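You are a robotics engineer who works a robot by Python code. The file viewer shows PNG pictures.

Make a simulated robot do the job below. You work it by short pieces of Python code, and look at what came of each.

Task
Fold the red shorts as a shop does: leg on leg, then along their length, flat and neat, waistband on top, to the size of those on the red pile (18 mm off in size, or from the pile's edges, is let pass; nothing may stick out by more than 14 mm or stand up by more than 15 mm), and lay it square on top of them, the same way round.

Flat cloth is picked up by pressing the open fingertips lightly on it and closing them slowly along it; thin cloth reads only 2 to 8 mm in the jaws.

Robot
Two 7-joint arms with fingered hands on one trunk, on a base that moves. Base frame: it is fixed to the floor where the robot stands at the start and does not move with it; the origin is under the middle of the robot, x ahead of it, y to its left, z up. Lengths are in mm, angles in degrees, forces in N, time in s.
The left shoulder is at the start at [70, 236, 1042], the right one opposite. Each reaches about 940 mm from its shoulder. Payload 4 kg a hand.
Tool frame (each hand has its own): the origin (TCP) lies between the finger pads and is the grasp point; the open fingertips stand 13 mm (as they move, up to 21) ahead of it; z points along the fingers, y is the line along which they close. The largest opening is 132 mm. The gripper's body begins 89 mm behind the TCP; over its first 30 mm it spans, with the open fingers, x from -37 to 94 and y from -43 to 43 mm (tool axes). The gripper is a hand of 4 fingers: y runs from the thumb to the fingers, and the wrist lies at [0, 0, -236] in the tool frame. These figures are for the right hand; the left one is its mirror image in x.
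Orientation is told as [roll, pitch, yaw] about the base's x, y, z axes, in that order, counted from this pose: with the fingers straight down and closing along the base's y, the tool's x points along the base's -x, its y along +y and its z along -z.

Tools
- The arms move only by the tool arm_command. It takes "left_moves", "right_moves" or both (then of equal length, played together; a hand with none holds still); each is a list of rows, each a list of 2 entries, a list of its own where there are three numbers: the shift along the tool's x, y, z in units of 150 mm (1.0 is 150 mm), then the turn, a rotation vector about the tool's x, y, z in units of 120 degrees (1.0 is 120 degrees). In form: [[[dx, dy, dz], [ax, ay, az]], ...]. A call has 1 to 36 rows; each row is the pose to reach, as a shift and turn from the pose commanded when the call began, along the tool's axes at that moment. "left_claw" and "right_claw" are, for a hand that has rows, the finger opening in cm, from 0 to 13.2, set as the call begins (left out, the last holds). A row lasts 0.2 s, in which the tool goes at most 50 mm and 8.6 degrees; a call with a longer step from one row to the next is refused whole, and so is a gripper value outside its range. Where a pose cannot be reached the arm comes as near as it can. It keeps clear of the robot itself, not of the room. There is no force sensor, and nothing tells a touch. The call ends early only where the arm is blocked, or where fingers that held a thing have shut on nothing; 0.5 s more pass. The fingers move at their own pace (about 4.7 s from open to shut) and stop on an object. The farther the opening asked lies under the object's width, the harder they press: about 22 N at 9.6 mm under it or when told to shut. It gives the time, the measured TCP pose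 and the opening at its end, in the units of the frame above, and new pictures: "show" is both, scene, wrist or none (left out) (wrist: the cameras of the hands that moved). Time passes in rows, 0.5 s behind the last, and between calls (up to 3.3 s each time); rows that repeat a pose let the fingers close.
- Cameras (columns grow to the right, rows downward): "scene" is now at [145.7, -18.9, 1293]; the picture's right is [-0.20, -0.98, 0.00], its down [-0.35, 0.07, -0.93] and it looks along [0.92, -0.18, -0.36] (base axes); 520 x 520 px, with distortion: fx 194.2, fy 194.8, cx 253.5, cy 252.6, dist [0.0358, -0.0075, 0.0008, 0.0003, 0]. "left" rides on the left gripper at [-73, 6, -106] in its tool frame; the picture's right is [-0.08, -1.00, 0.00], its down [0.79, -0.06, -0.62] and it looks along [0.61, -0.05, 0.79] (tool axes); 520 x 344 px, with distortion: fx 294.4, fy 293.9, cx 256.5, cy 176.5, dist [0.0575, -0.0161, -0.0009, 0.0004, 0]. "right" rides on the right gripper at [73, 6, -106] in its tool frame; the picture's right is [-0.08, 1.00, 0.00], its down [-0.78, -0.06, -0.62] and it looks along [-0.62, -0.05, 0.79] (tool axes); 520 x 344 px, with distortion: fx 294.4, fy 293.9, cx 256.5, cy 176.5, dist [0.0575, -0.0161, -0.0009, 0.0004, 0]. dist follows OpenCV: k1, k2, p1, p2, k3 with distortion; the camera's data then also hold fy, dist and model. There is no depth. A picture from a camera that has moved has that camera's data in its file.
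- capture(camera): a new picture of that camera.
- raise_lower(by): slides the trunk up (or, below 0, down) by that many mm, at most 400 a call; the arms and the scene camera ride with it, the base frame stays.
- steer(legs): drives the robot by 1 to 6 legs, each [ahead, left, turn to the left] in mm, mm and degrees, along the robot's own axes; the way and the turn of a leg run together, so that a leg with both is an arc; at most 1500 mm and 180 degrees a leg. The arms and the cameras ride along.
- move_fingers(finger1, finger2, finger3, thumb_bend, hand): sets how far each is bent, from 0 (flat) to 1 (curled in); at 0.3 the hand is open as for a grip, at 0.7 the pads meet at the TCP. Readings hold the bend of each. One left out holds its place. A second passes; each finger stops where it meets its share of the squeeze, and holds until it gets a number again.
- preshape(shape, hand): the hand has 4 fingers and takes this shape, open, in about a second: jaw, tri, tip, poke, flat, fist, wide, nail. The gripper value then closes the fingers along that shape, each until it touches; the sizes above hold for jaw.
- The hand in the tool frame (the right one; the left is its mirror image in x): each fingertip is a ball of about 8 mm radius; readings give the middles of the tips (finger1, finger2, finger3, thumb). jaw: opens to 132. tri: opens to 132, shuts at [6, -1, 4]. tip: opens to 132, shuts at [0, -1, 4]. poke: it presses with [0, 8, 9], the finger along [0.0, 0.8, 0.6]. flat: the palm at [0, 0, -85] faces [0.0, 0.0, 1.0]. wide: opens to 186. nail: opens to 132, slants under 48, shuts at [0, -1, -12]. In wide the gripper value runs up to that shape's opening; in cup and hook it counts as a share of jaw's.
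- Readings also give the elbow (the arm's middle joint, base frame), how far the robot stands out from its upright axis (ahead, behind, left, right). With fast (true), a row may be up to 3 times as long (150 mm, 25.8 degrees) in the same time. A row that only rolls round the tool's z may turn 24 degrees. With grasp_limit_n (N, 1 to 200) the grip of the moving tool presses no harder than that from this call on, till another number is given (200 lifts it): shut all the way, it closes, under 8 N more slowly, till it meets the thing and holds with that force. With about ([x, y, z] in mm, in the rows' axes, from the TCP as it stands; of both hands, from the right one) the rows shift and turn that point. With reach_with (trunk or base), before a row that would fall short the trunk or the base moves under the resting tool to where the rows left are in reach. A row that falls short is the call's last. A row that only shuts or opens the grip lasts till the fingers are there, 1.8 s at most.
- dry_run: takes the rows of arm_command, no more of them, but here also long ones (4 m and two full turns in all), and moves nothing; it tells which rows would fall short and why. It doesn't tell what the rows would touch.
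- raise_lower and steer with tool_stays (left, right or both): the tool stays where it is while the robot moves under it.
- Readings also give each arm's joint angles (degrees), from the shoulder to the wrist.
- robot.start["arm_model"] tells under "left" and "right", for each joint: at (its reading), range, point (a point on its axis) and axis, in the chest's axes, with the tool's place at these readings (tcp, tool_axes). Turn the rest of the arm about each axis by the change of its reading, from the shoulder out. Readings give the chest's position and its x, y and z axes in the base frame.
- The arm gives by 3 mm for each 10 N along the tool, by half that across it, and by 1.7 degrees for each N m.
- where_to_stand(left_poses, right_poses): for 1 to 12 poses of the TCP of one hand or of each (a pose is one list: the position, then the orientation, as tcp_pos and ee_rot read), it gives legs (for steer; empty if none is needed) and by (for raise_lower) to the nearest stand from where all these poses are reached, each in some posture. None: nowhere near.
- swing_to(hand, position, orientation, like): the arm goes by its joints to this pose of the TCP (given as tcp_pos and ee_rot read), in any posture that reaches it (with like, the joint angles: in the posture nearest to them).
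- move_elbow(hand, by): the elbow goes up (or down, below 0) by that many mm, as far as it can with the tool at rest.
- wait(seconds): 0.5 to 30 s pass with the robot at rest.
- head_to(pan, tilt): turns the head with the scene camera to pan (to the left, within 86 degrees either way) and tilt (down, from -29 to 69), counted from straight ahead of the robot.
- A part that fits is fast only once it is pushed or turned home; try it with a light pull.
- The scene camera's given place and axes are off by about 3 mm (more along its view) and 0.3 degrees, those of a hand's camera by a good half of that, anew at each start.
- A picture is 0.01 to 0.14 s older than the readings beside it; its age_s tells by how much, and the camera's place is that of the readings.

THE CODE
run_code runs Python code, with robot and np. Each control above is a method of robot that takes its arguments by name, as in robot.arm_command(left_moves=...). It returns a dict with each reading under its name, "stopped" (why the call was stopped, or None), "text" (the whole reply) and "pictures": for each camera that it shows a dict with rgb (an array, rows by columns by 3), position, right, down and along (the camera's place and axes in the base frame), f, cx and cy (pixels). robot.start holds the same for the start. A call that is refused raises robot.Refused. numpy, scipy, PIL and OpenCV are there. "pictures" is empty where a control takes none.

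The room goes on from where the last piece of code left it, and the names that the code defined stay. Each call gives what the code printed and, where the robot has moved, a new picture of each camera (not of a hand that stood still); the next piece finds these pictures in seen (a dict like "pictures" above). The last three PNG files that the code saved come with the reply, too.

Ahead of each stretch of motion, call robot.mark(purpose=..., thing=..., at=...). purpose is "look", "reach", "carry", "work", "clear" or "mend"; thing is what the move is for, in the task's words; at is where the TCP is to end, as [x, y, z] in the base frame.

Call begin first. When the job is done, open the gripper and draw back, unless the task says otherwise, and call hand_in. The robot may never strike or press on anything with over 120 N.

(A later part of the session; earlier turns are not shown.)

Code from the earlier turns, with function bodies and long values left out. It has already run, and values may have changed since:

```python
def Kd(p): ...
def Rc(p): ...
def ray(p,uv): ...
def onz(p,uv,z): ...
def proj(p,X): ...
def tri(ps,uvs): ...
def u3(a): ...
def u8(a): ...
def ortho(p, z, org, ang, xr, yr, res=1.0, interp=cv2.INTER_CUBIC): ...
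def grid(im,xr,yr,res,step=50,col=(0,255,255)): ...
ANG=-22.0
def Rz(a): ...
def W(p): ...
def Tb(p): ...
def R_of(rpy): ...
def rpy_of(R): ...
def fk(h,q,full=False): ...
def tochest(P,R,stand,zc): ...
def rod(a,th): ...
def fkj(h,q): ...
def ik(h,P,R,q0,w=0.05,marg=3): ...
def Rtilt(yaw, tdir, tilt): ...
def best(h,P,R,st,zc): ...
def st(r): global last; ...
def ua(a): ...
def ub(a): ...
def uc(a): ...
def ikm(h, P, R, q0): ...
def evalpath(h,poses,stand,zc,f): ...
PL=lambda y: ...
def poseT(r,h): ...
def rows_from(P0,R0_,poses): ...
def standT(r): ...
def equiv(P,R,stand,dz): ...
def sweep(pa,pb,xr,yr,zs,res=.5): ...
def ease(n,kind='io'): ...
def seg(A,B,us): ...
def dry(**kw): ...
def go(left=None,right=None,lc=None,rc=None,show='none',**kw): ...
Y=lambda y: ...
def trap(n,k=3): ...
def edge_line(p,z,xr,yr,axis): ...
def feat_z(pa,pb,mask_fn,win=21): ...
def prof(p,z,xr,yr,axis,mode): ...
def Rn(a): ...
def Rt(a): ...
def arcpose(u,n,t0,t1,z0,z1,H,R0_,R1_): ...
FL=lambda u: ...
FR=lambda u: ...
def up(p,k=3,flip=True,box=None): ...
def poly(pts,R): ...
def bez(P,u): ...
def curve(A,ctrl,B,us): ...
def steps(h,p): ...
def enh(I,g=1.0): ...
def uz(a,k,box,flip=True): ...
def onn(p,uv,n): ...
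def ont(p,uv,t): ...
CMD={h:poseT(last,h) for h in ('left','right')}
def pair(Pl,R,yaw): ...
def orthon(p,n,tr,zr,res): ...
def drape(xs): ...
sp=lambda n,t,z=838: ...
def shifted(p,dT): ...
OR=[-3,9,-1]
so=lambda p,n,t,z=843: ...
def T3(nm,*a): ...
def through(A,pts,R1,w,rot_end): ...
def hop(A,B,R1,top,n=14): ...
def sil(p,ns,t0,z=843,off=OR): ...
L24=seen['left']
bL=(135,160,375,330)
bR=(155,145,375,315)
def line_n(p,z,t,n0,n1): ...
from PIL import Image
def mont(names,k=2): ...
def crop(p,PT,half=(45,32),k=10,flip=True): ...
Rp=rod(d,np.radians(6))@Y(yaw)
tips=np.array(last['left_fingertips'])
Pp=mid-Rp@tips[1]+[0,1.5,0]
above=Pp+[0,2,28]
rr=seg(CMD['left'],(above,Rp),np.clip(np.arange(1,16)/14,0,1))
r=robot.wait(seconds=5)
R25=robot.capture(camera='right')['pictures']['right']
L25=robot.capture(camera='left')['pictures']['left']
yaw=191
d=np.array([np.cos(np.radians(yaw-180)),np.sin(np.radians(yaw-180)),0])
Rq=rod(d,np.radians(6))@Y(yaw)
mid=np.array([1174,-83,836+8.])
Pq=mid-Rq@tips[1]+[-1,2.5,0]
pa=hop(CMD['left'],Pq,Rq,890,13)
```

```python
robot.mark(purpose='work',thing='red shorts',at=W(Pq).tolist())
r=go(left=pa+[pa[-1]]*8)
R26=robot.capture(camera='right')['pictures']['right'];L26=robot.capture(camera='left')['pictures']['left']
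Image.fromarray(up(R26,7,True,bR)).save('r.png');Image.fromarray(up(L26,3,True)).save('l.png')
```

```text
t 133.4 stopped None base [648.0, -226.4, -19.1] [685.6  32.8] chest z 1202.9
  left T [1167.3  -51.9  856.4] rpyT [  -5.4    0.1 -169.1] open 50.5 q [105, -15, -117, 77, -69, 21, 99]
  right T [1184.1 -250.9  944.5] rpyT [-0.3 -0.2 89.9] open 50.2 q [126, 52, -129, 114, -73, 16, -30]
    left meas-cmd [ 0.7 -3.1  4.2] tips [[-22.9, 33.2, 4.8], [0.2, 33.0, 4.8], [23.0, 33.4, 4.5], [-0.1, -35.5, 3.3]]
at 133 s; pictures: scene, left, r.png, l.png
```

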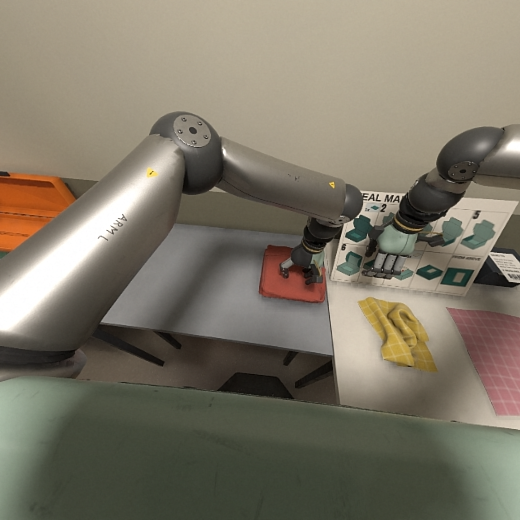

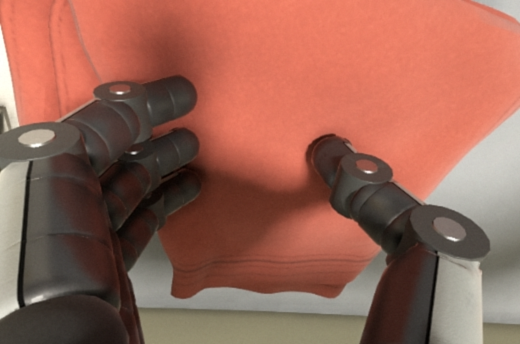

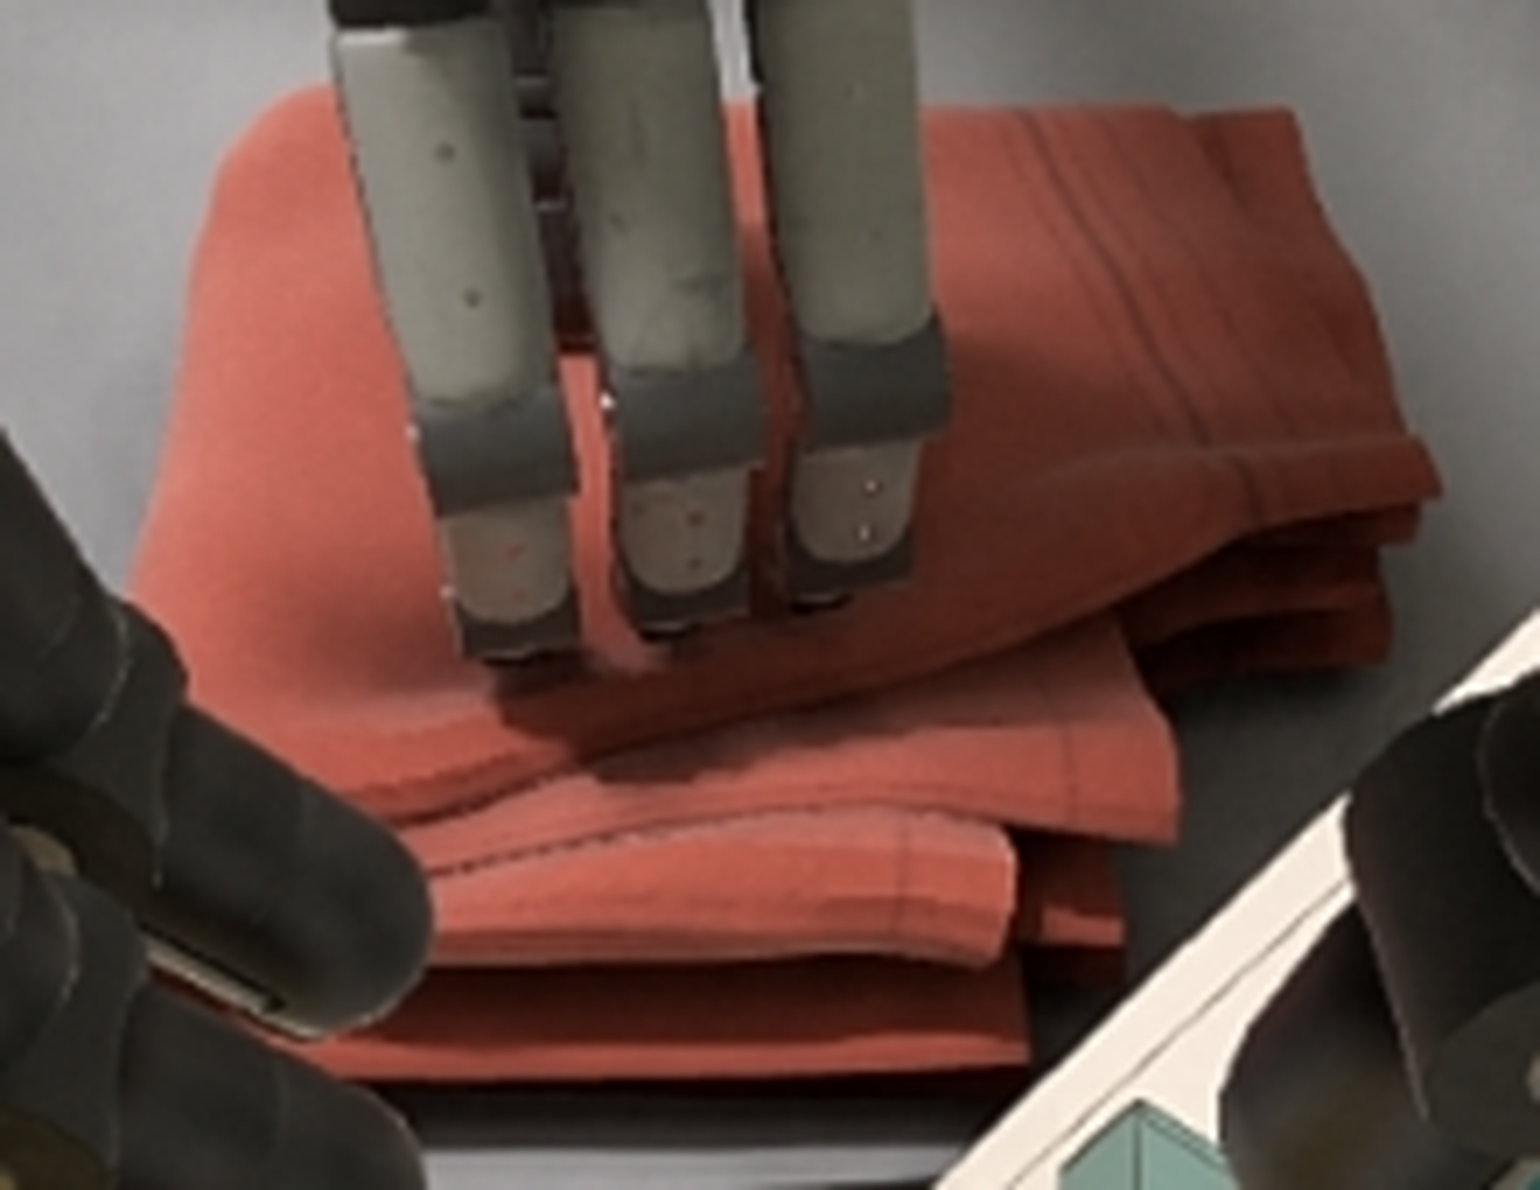

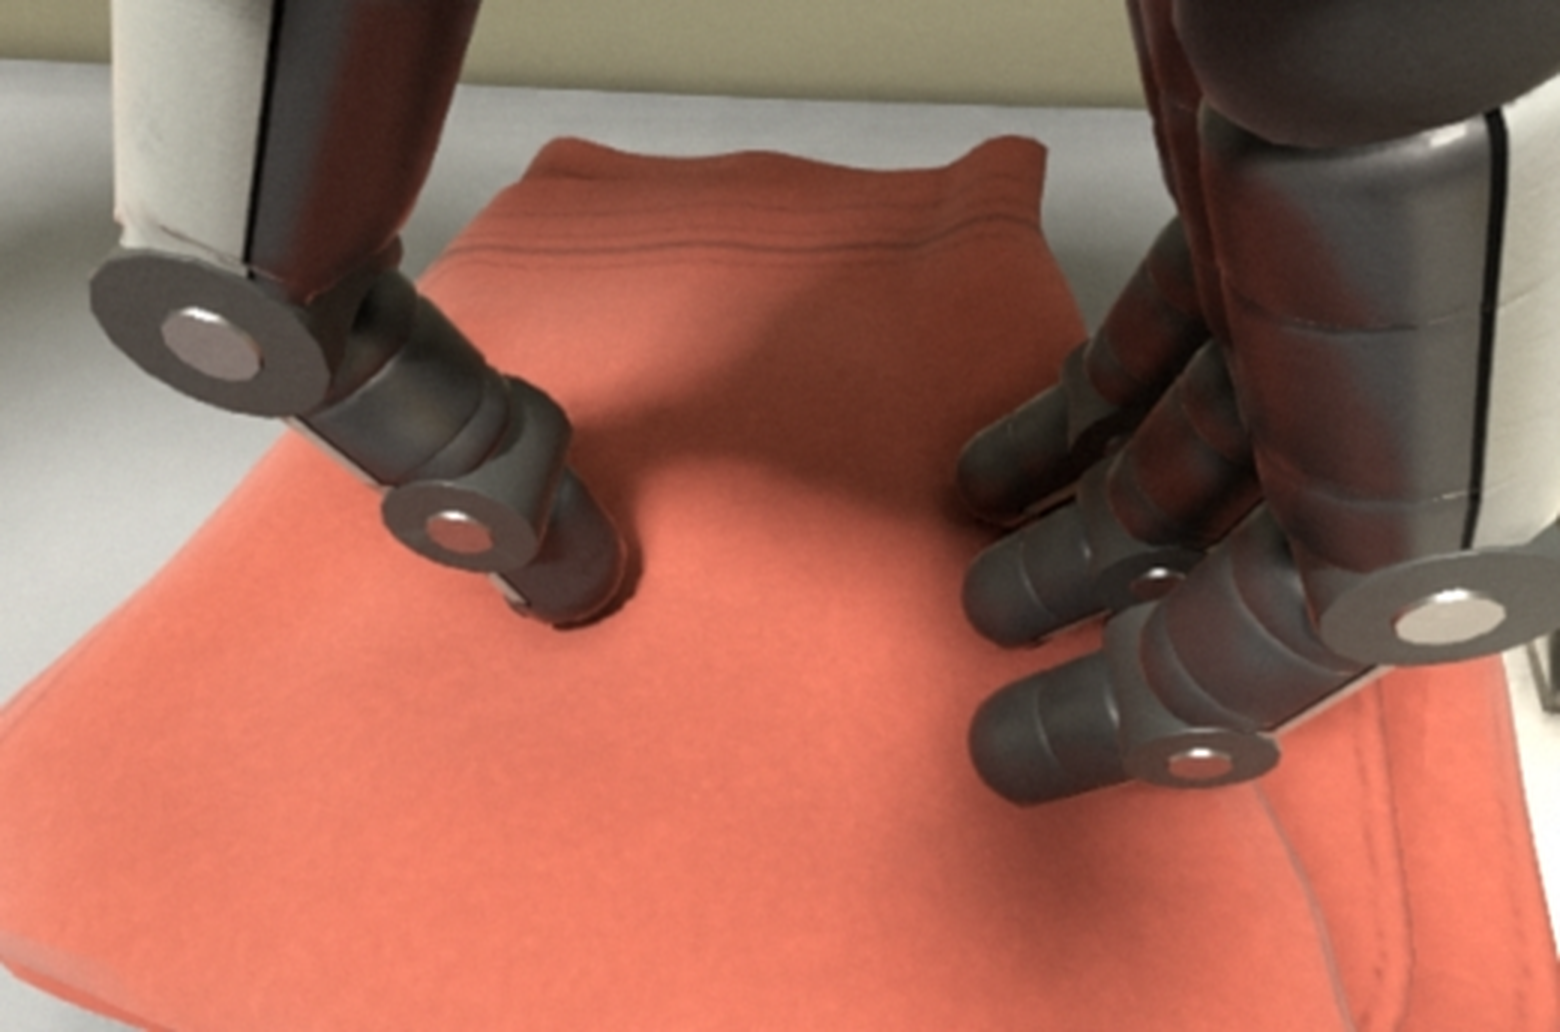

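```python
full=(0,0,520,344)
R26s=shifted(R26,OR)
T3('tip',(L26,uz((1047,148),3,full)),(R26s,uz((1442,495),7,bR)))
T3('crest',(L26,uz((1003,135),3,full)),(R26s,uz((1420,436),7,bR)))
T3('left corner',(L26,uz((555,139),3,full)),(R26s,uz((1292,110),7,bR)))
pts=[(555,139),(600,143),(670,160),(760,152),(820,162),(880,171),(940,168),(975,148),(1003,135),(1030,137),(1047,148)]
print(np.round(onn(L26,np.array([uz(a,3,full) for a in pts]),1288),1))
pts=[(450,260),(550,246),(700,243),(820,246),(880,246),(920,243),(960,222),(995,216),(1040,230)]
print(np.round(onn(L26,np.array([uz(a,3,full) for a in pts]),1259),1))
```

```text
tip [1287.5  -77.6  851.4] [0.5, 0.5]
crest [1285.8  -68.   854.9] [0.4, 0.4]
left corner [1295.    48.9  841.2] [0.3, 0.3]
[[1288.    44.4  845.7]
 [1288.    31.9  845.5]
 [1288.    13.6  842.2]
 [1288.   -10.7  845.9]
 [1288.   -25.7  844.2]
 [1288.   -40.3  842.8]
 [1288.   -54.5  844.5]
 [1288.   -62.2  849.8]
 [1288.   -68.   853.2]
 [1288.   -73.8  853. ]
 [1288.   -77.8  850.6]]
[[1259.    67.6  827.3]
 [1259.    36.3  834.9]
 [1259.    -3.8  839.8]
 [1259.   -32.7  841.8]
 [1259.   -46.3  843.1]
 [1259.   -55.   844.7]
 [1259.   -63.1  850.5]
 [1259.   -70.   852.4]
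 [1259.   -79.2  849.9]]
at 133 s; pictures: none, as the robot has not moved
```

```python
Pc=np.array([1115,-25,945.])
pa=curve(CMD['left'],[CMD['left'][0]+[0,0,45],CMD['left'][0]+[-10,5,80]],(Pc,Y(185)),trap(9,3))
for p,R in pa:print(np.round(p))
print(steps('left',pa))
robot.mark(purpose='clear',thing='red shorts',at=W(Pc).tolist())
r=go(left=pa)
R27=robot.capture(camera='right')['pictures']['right'];L27=robot.capture(camera='left')['pictures']['left']
Image.fromarray(up(R27,7,True,bR)).save('r.png');Image.fromarray(up(L27,6,True,(130,90,410,300))).save('l.png')
```

```text
[1167.  -49.  859.]
[1166.  -48.  871.]
[1164.  -47.  888.]
[1159.  -45.  904.]
[1153.  -42.  917.]
[1143.  -38.  929.]
[1131.  -32.  938.]
[1121.  -28.  943.]
[1115.  -25.  945.]
(np.float64(17.4), np.float64(1.2))
t 135.6 stopped None base [648.0, -226.4, -19.1] [685.6  32.8] chest z 1202.5
  left T [1115.2  -27.1  945.2] rpyT [  -0.1   -0.2 -174.9] open 50.8 q [114, -1, -105, 100, -70, 20, 104]
  right T [1184.6 -250.7  944.2] rpyT [-0.2 -0.2 89.9] open 50.2 q [126, 52, -129, 114, -73, 16, -30]
    left meas-cmd [ 0.2 -2.1  0.2] tips [[-22.9, 33.2, 4.8], [0.2, 33.0, 4.8], [23.6, 33.7, 5.7], [-0.1, -35.5, 3.3]]
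at 136 s; pictures: scene, left, r.png, l.png
```

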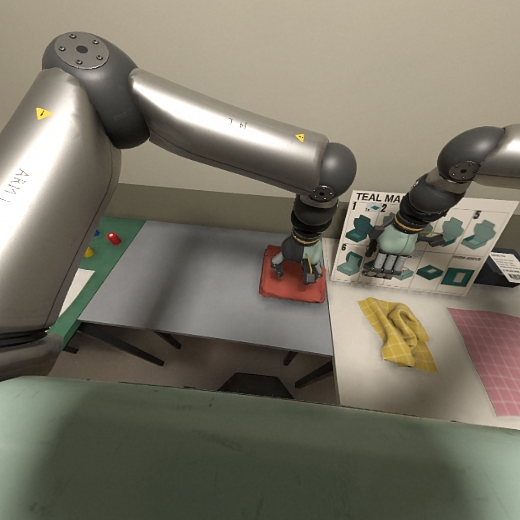

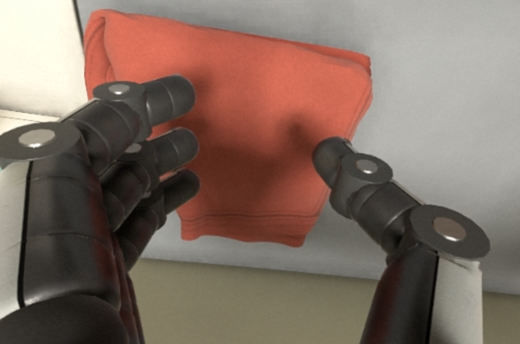

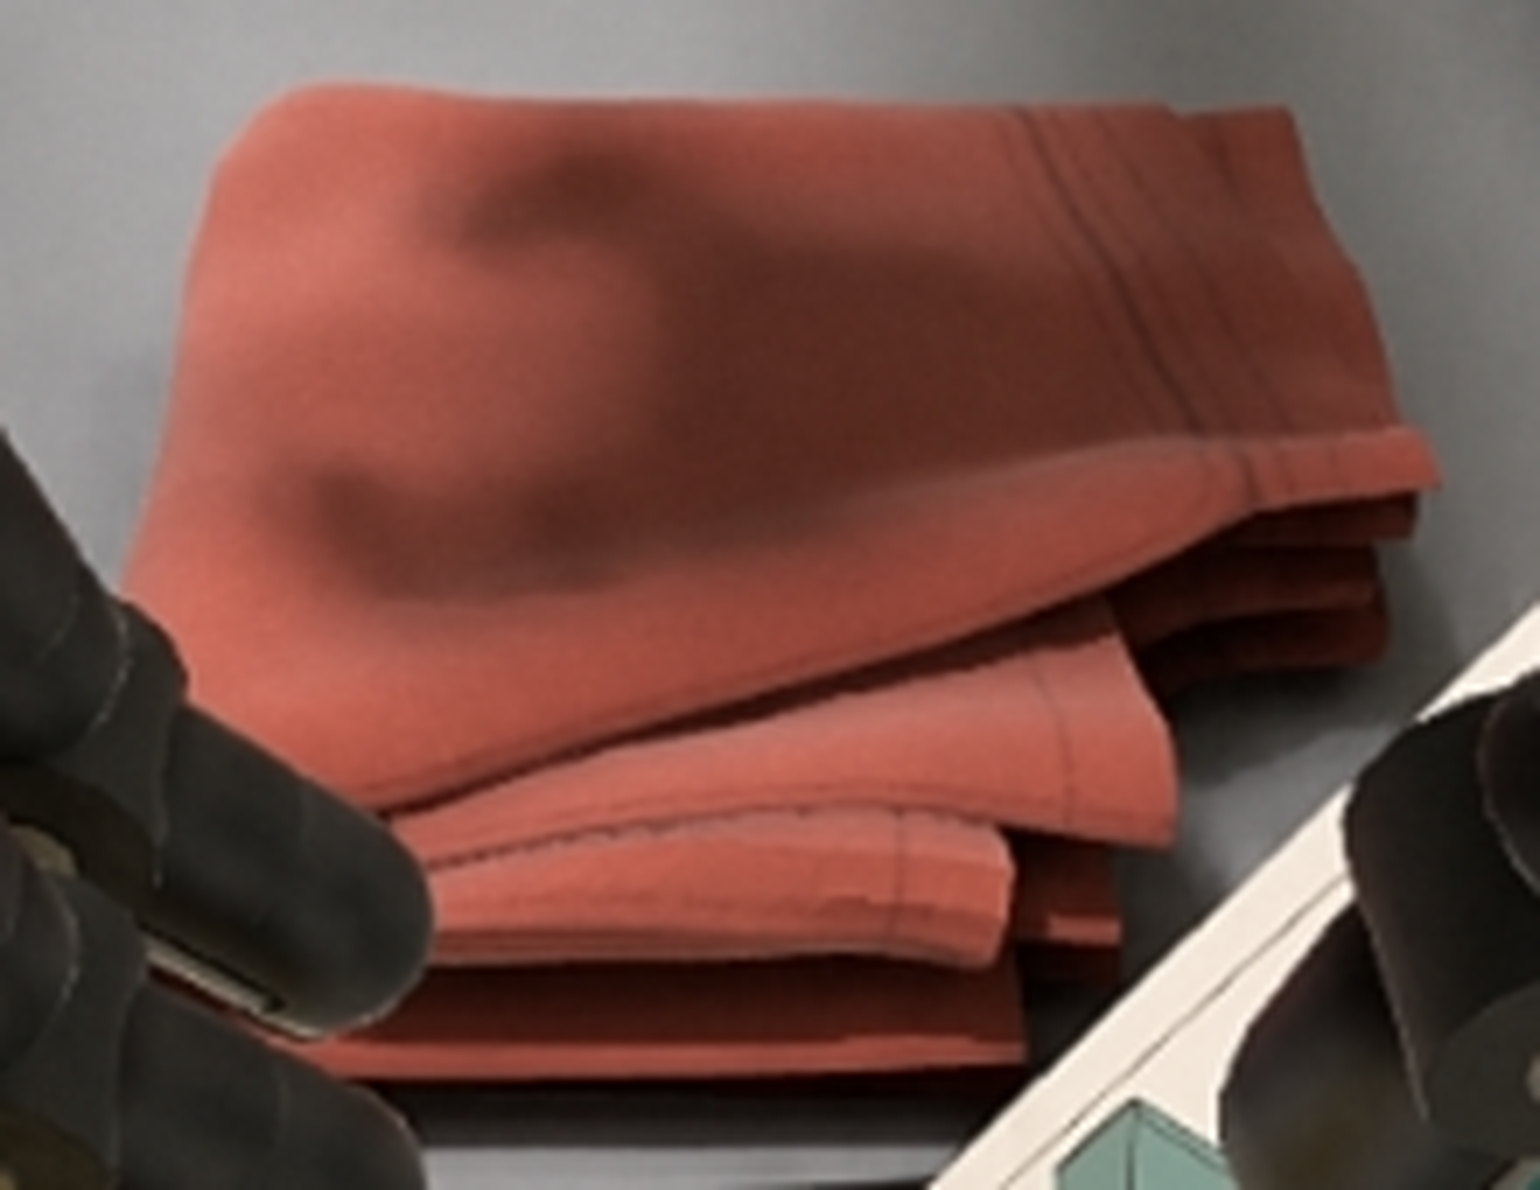

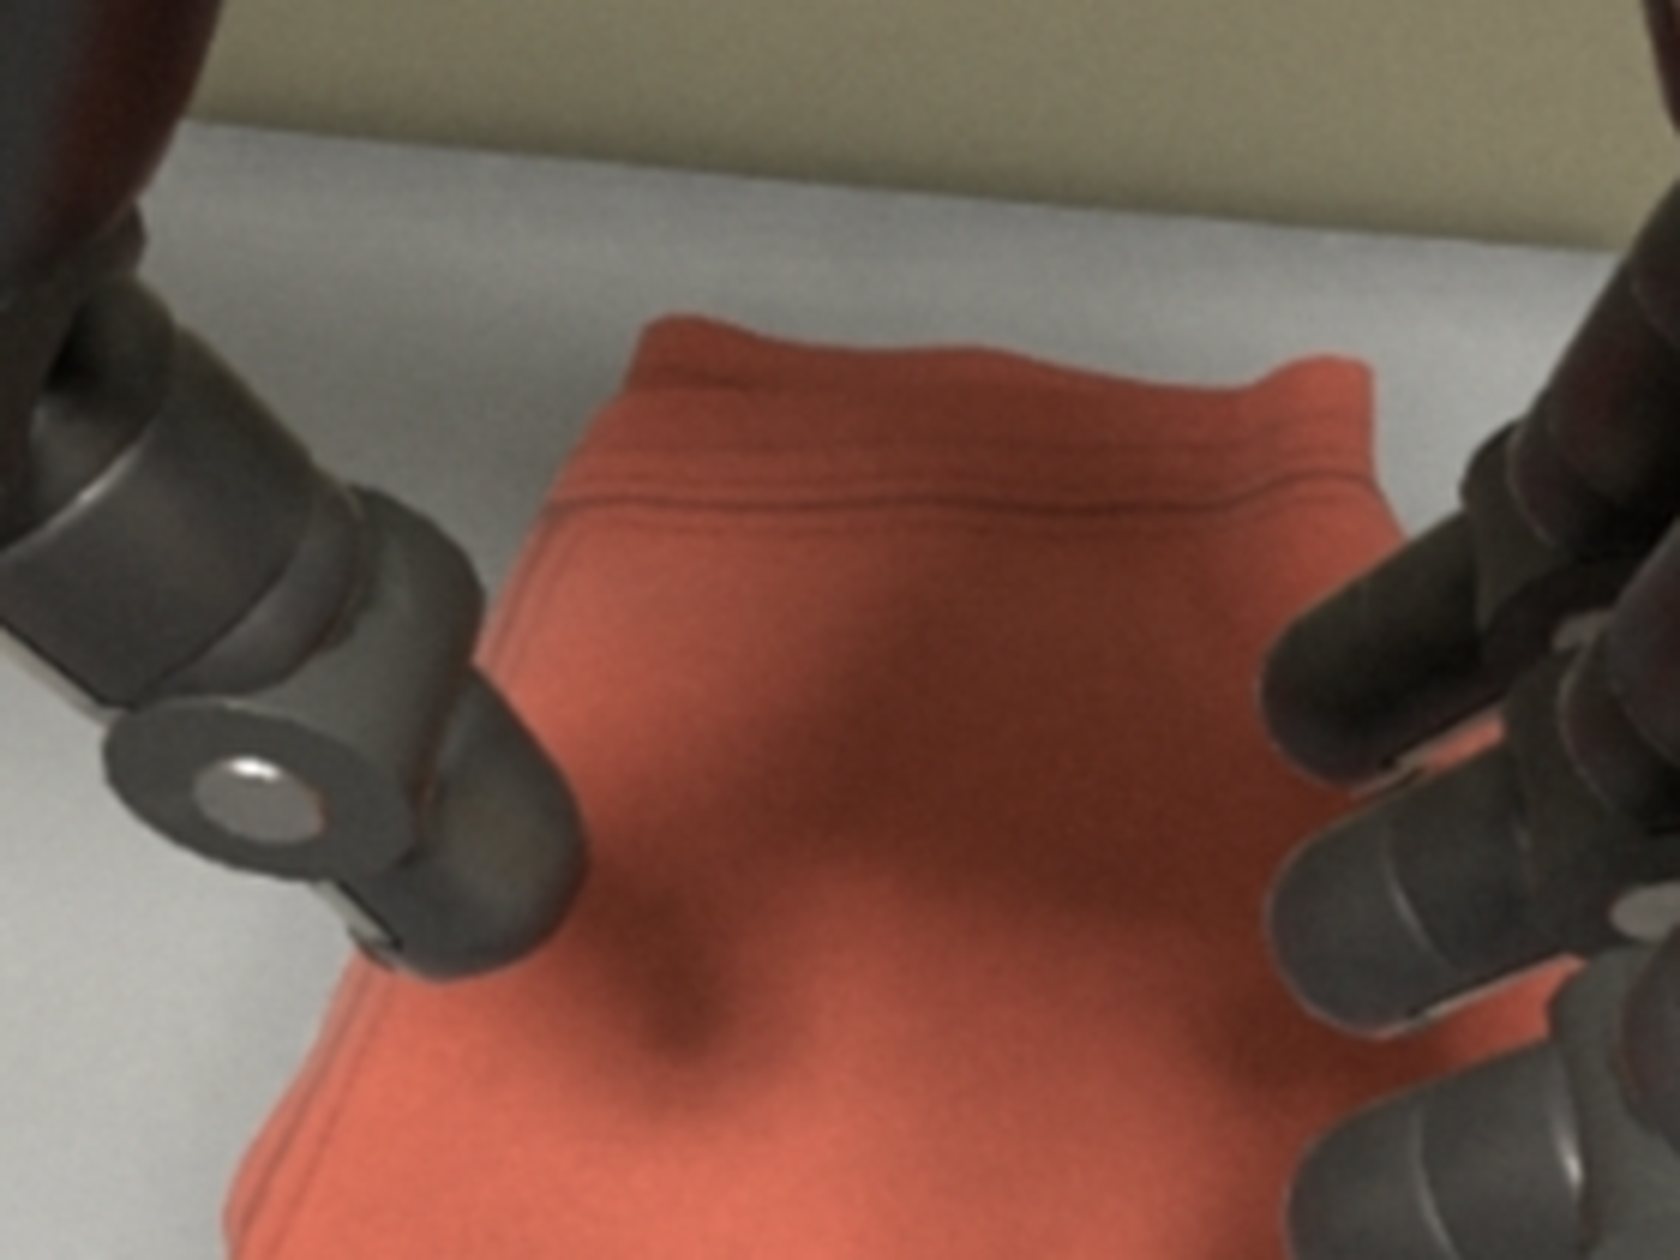

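```python
b27=(130,90,410,300)
R27s=shifted(R27,OR)
T3('tip',(L27,uz((1372,372),6,b27)),(R27s,uz((1441,486),7,bR)))
T3('crest',(L27,uz((1320,355),6,b27)),(R27s,uz((1418,428),7,bR)))
T3('crest stitch',(L27,uz((1318,476),6,b27)),(R27s,uz((1238,447),7,bR)))
T3('edge stitch',(L27,uz((1378,490),6,b27)),(R27s,uz((1259,512),7,bR)))
T3('left corner',(L27,uz((660,318),6,b27)),(R27s,uz((1290,108),7,bR)))
Image.fromarray(up(L27,5,True,(70,0,400,140))).save('l.png')
Image.fromarray(up(L27,3,True)).save('l2.png')
```

```text
tip [1287.6  -76.4  851.9] [0.7, 0.7]
crest [1285.8  -67.1  855.6] [0.5, 0.5]
crest stitch [1258.4  -67.7  854.1] [0.9, 0.9]
edge stitch [1260.4  -77.9  850.4] [0.6, 0.6]
left corner [1295.8   51.6  839.6] [0.1, 0.1]
at 136 s; pictures: l.png, l2.png
```

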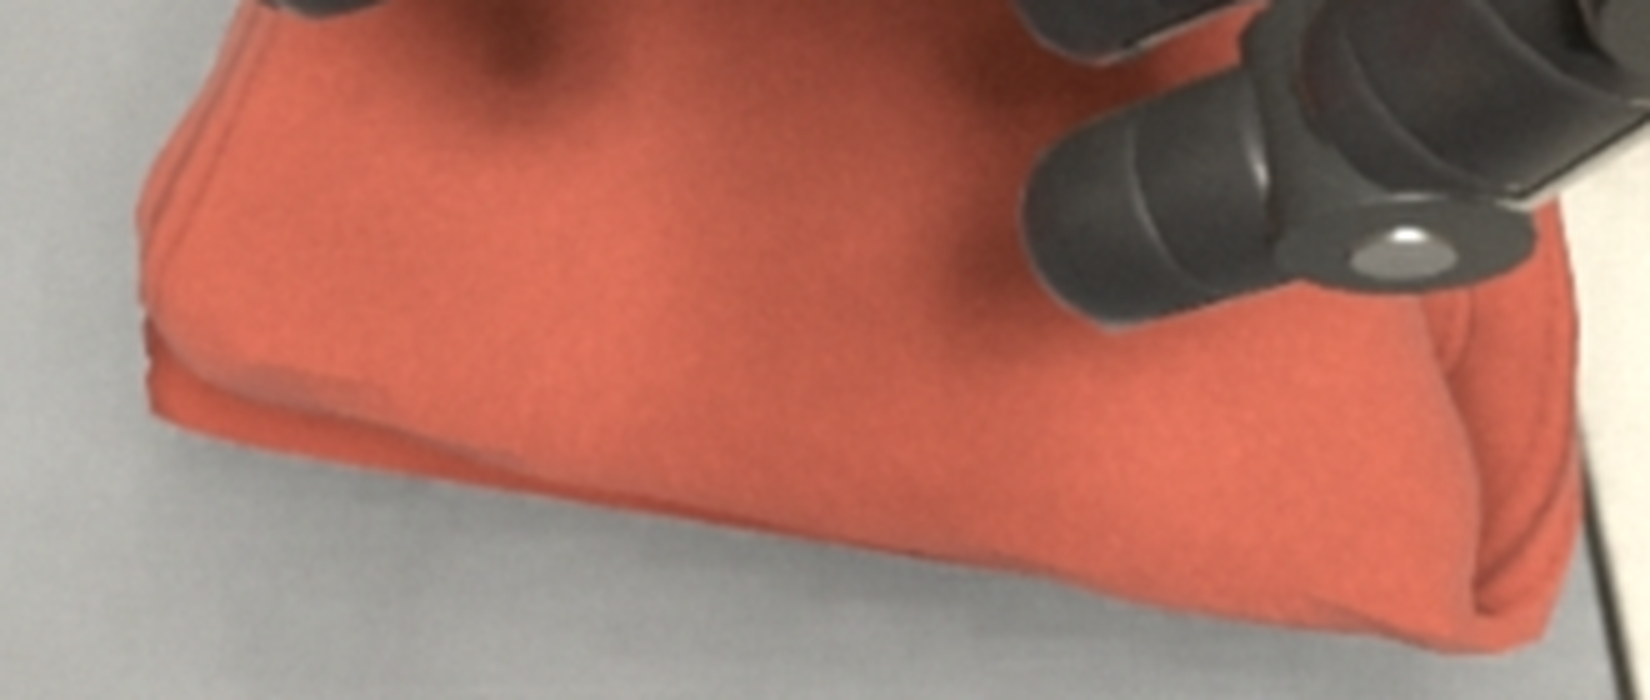

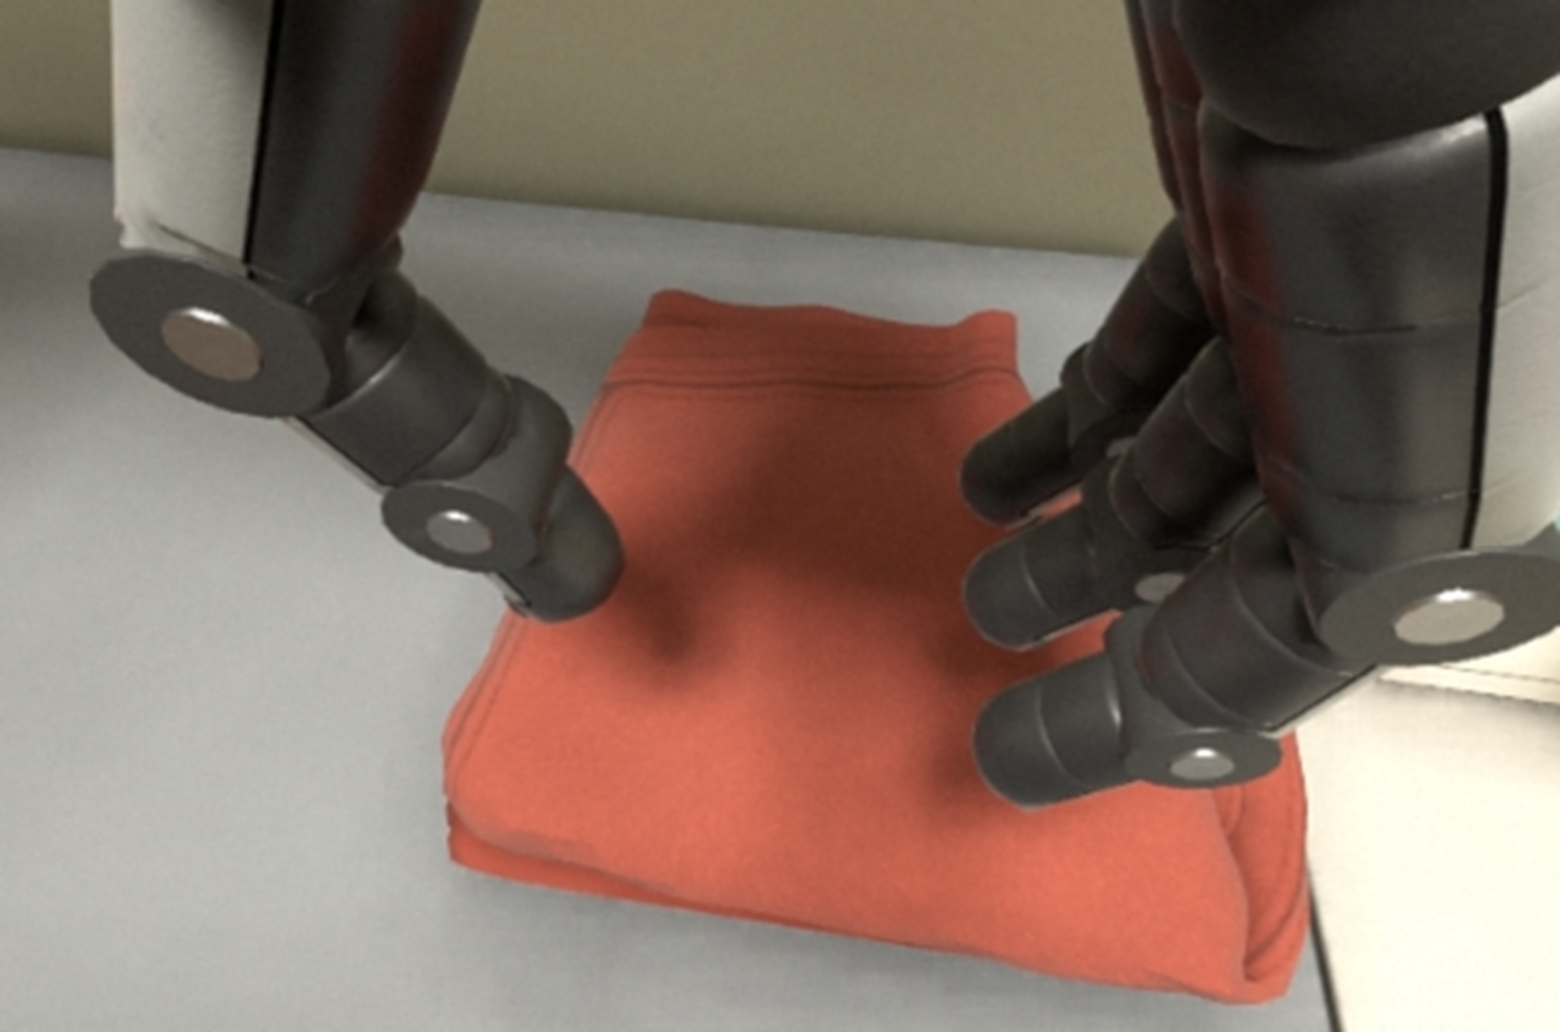

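```python
def match(pA,uvA,pB,uvB):
    # for each point of curve A find the crossing with the dense curve B
    uvB=np.array(uvB,float);s=np.linspace(0,len(uvB)-1,600)
    D=np.c_[np.interp(s,np.arange(len(uvB)),uvB[:,0]),np.interp(s,np.arange(len(uvB)),uvB[:,1])]
    rb=ray(pB,D);ob=np.array(pB['position'],float);oa=np.array(pA['position'],float)
    for a in uvA:
        ra=ray(pA,np.array([a]))[0];nrm=np.cross(ra,rb);dd=(nrm@(ob-oa))/np.linalg.norm(nrm,axis=1)
        i=np.argmin(abs(dd));X,e=tri([pA,pB],[a,D[i]]);print(np.round(Tb(X),1),round(dd[i],1))
bl=(70,0,400,140)
edgeL27=[uz(a,5,bl) for a in [(1420,300),(1440,360),(1462,420),(1478,490),(1476,560),(1474,605)]]
silL24=[uz(a,7,bL) for a in [(800,205),(900,195),(1000,185),(1100,170),(1200,152),(1300,143),(1380,141),(1450,150),(1515,170)]]
edgeR27=[uz(a,7,bR) for a in [(365,812),(450,790),(550,750),(700,707),(850,668),(1000,617),(1110,583),(1259,512)]]
print('L27 edge x L24 silhouette');match(L27,edgeL27,L24,silL24)
print('L27 edge x R27 edge');match(L27,edgeL27[:3],R27s,edgeR27)
print('R27 edge x L24 sil');match(R27s,edgeR27[:5],L24,silL24)
Image.fromarray(enh(up(L27,14,True,(75,0,185,100)))).save('l.png')
Image.fromarray(enh(up(L24,14,True,(145,270,245,330)))).save('l2.png')
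```

```text
L27 edge x L24 silhouette
[1130.9 -121.4  849.8] 0.1
[1123.3 -123.1  849.4] 0.0
[1116.2 -125.   848.6] 0.0
[1108.3 -126.3  847.2] 0.0
[1100.1 -125.1  846.3] 0.0
[1095.2 -124.5  845.3] 0.1
L27 edge x R27 edge
[1132.6 -123.   845.8] -0.0
[1128.  -124.1  844.6] 5.7
[1124.4 -125.1  843.6] 13.3
R27 edge x L24 sil
[1131.1 -125.3  847.7] 0.0
[1142.2 -122.4  847.9] -0.1
[1155.5 -116.7  848.7] 0.1
[1176.1 -109.6  848.3] 0.0
[1197.5 -103.4  848.2] 0.0
at 136 s; pictures: l.png, l2.png
```

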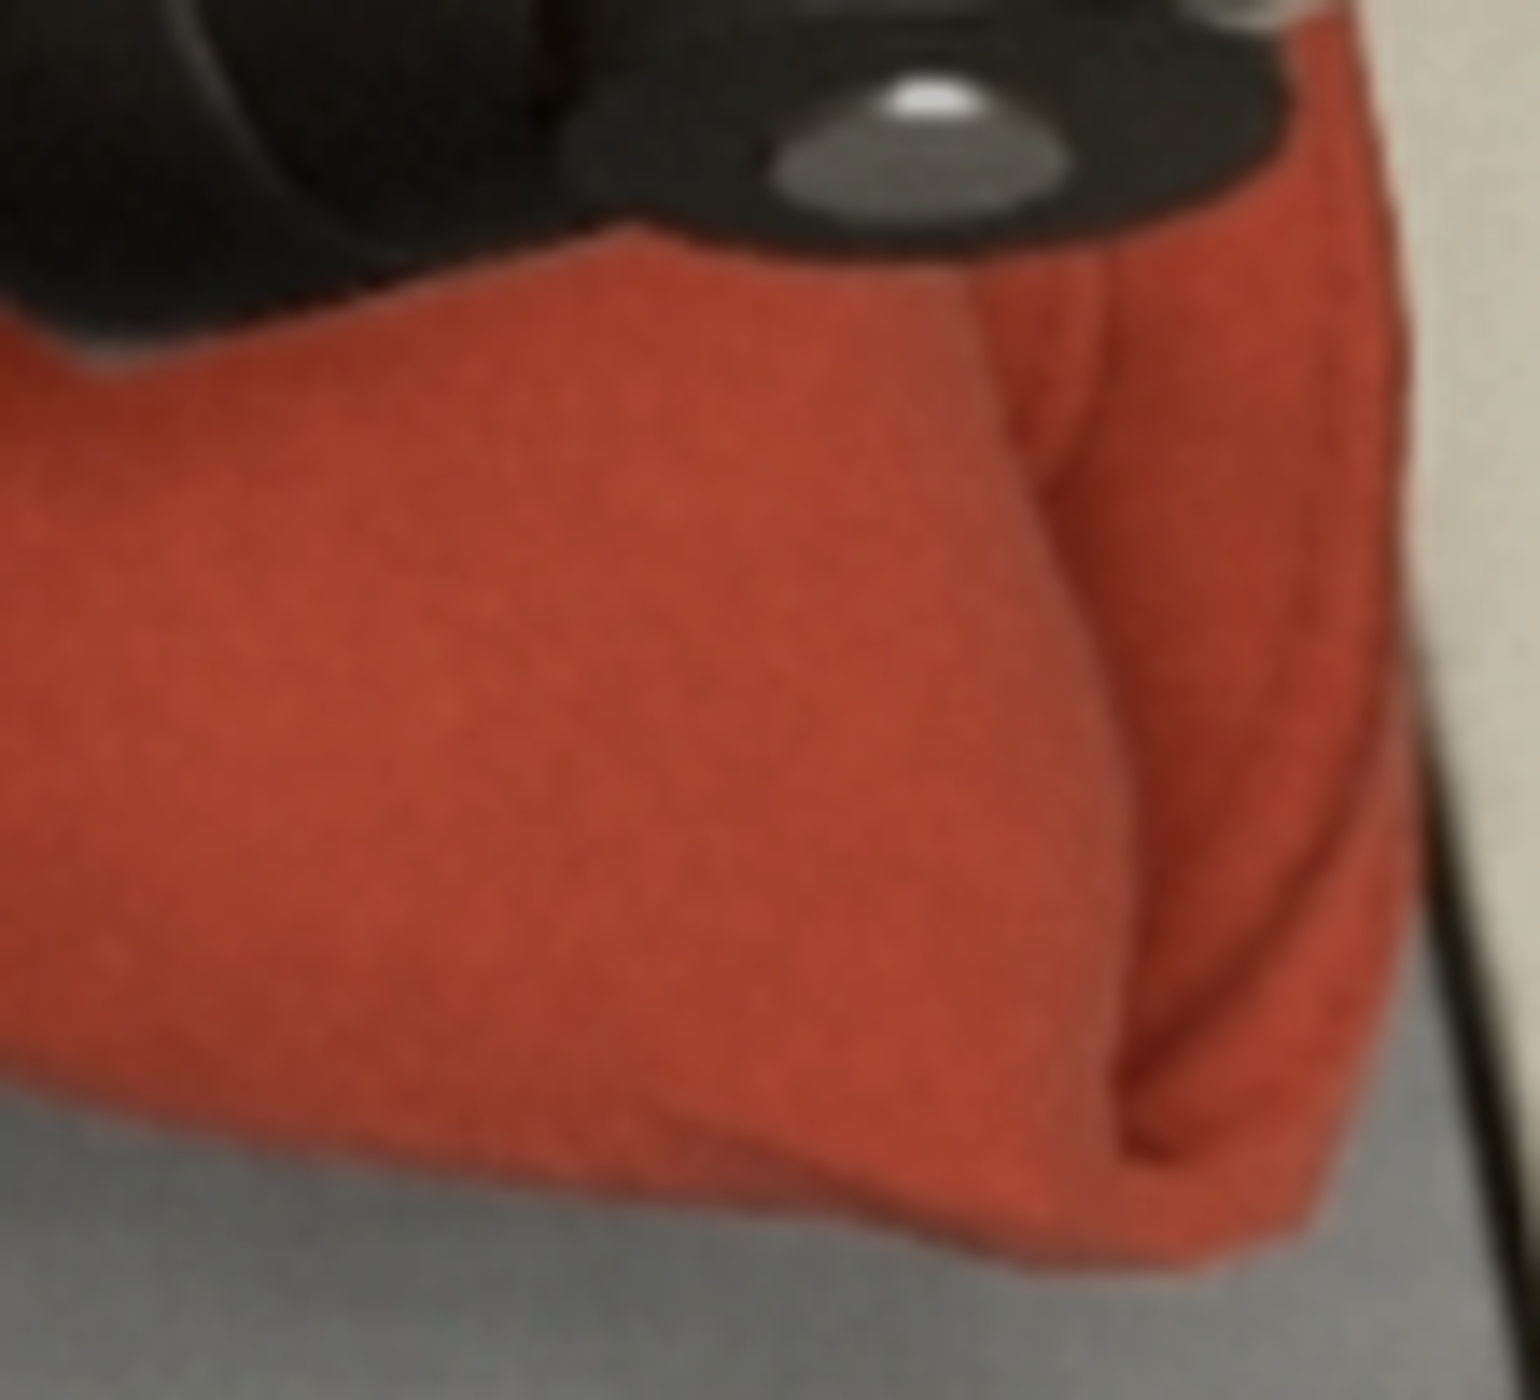

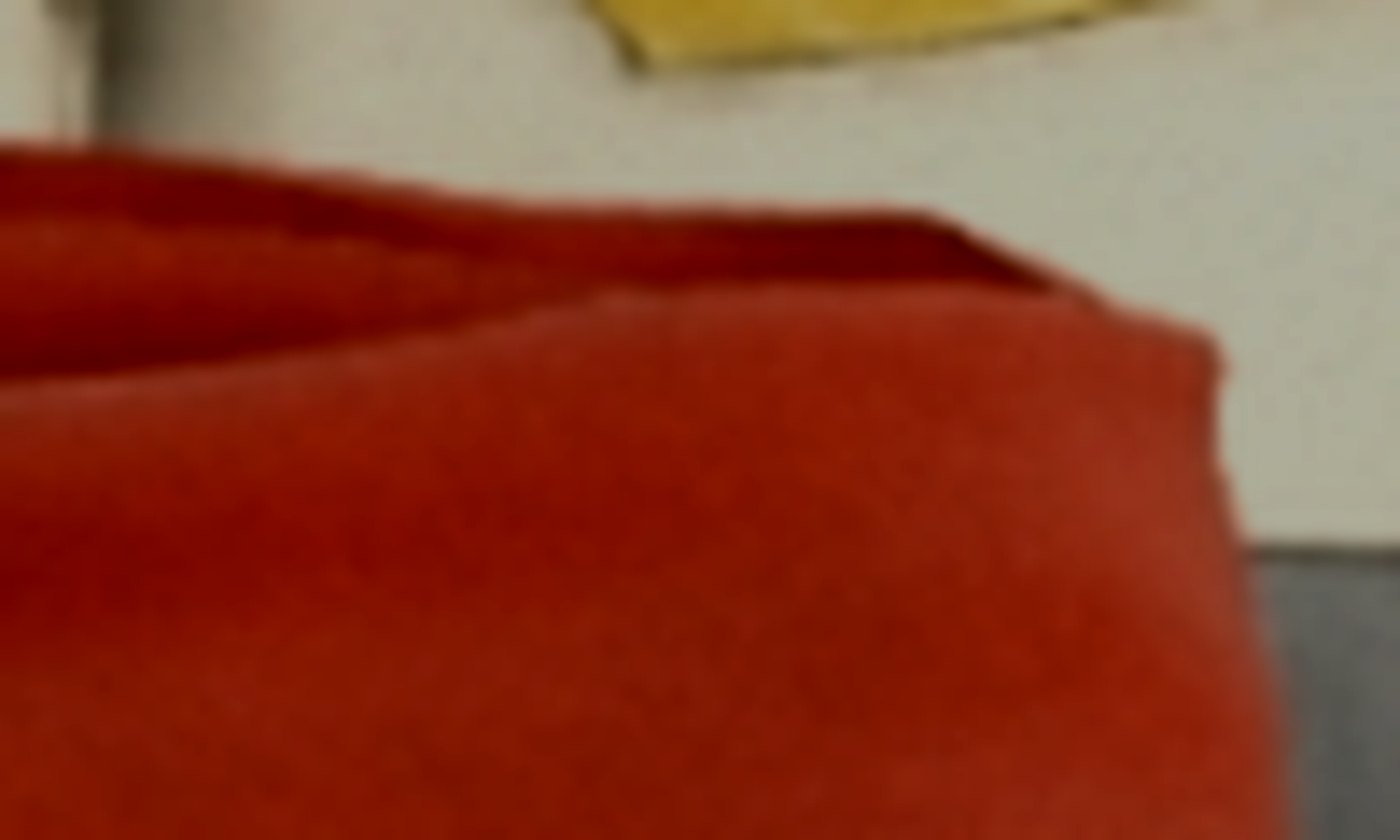

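```python
b14=(75,0,185,100)
outL27=[uz(a,14,b14) for a in [(1355,10),(1385,170),(1410,340),(1402,520),(1415,700),(1420,880),(1370,1050),(1310,1225)]]
sil2=[uz(a,7,bL) for a in [(835,70),(920,72),(1050,88),(1170,102),(1300,107),(1380,108),(1450,146),(1515,170)]]
match(L27,outL27,L24,sil2)
print('hem corner');T3('hem',(L24,uz((835,70),7,bL)),(R27s,uz((1000,825),7,bR)))
xr=(1060,1320);yr=(-180,110)
a=grid(ortho(L27,846,(0,0),ANG,xr,yr,.3),xr,yr,.3,20)
b=grid(ortho(L27,828,(0,0),ANG,xr,yr,.3),xr,yr,.3,20)
Image.fromarray(np.hstack([a,b])).save('o.png')
```

```text
[1151.2 -144.8  844.7] 0.1
[1142.7 -144.7  844.7] 0.0
[1133.9 -144.2  844.8] -0.0
[1124.2 -141.3  846.3] 0.1
[1115.6 -139.8  847.2] 0.0
[1108.7 -140.   844.1] -0.0
[1101.7 -137.5  841.8] -0.0
[1094.2 -133.9  840.9] 0.0
hem corner
hem [1215.1 -137.7  851.8] [1.2, 1.2]
at 136 s; pictures: o.png
```

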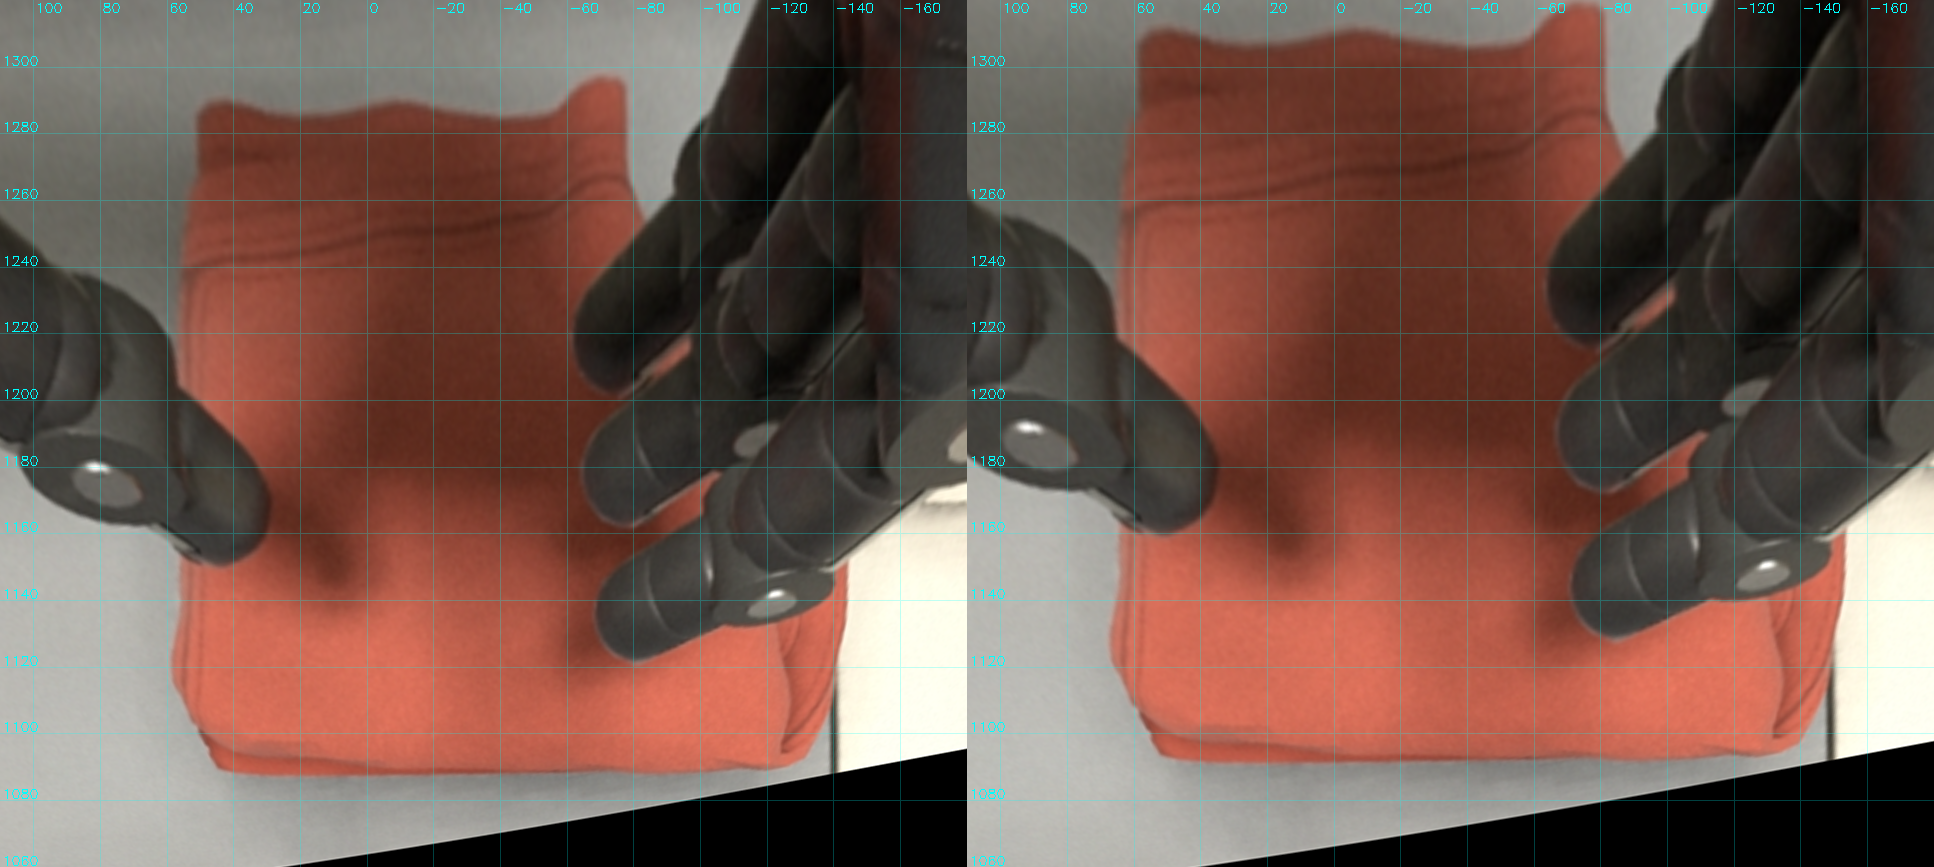

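```python
us=trap(11,3)
PL=np.array([1050,200,985.]);PR=np.array([1085,-275,990.])
pl=seg(CMD['left'],(PL,Y(150)),us);pr=seg(CMD['right'],(PR,Y(80)),us)
print(steps('left',pl),steps('right',pr));dry(left=pl,right=pr)
```

```text
(np.float64(26.4), np.float64(3.9)) (np.float64(12.5), np.float64(1.1))
every row is in reach
left fingertips at the last pose, as now bent (base frame): [[1008.0, -212.0, 980.0], [1022.0, -230.0, 980.0], [1035.0, -249.0, 979.0], [1076.0, -189.0, 982.0]]
right fingertips at the last pose, as now bent (base frame): [[862.0, -664.0, 984.0], [874.0, -645.0, 984.0], [886.0, -625.0, 984.0], [932.0, -681.0, 985.0]]
at 136 s; pictures: scene
```

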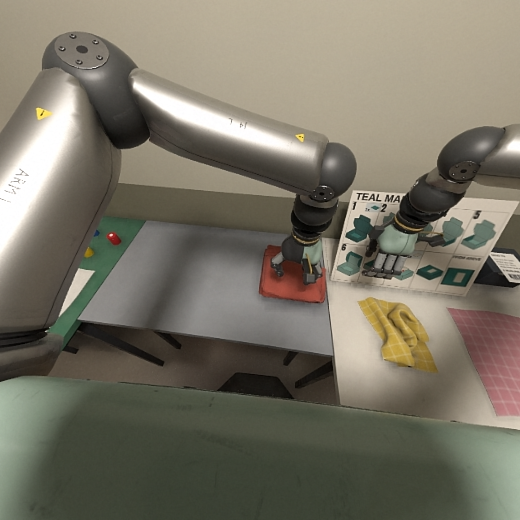

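```python
robot.mark(purpose='clear',thing='red shorts',at=W(PL).tolist())
r=go(left=pl,right=pr,lc=11.5,rc=11.5,show='both')
S28=r['pictures']['scene'];L28=r['pictures']['left'];R28=r['pictures']['right']
Image.fromarray(up(S28,3,False)).save('s.png');Image.fromarray(up(L28,3,True)).save('l.png');Image.fromarray(up(R28,3,True)).save('r.png')
```

```text
t 138.3 stopped None base [648.0, -226.4, -19.1] [685.6  32.8] chest z 1202.7
  left T [1050.   198.   984.8] rpyT [  0.    0.1 150. ] open 115.0 q [125, 38, -109, 136, -72, 21, 64]
  right T [1085.  -275.3  989.6] rpyT [-0.1 -0.4 80.3] open 115.6 q [139, 66, -126, 133, -84, 20, -16]
    left meas-cmd [ 0.  -2.  -0.2] tips [[-22.9, 65.6, 5.4], [0.0, 65.0, 4.3], [22.9, 65.3, 6.1], [-0.2, -67.3, 3.0]]
    right meas-cmd [ 0.  -0.3 -0.4] tips [[23.1, 65.9, 6.0], [-0.6, 65.3, 5.0], [-22.7, 66.0, 5.6], [1.0, -66.9, 4.2]]
at 138 s; pictures: scene, right, left, s.png, l.png, r.png
```

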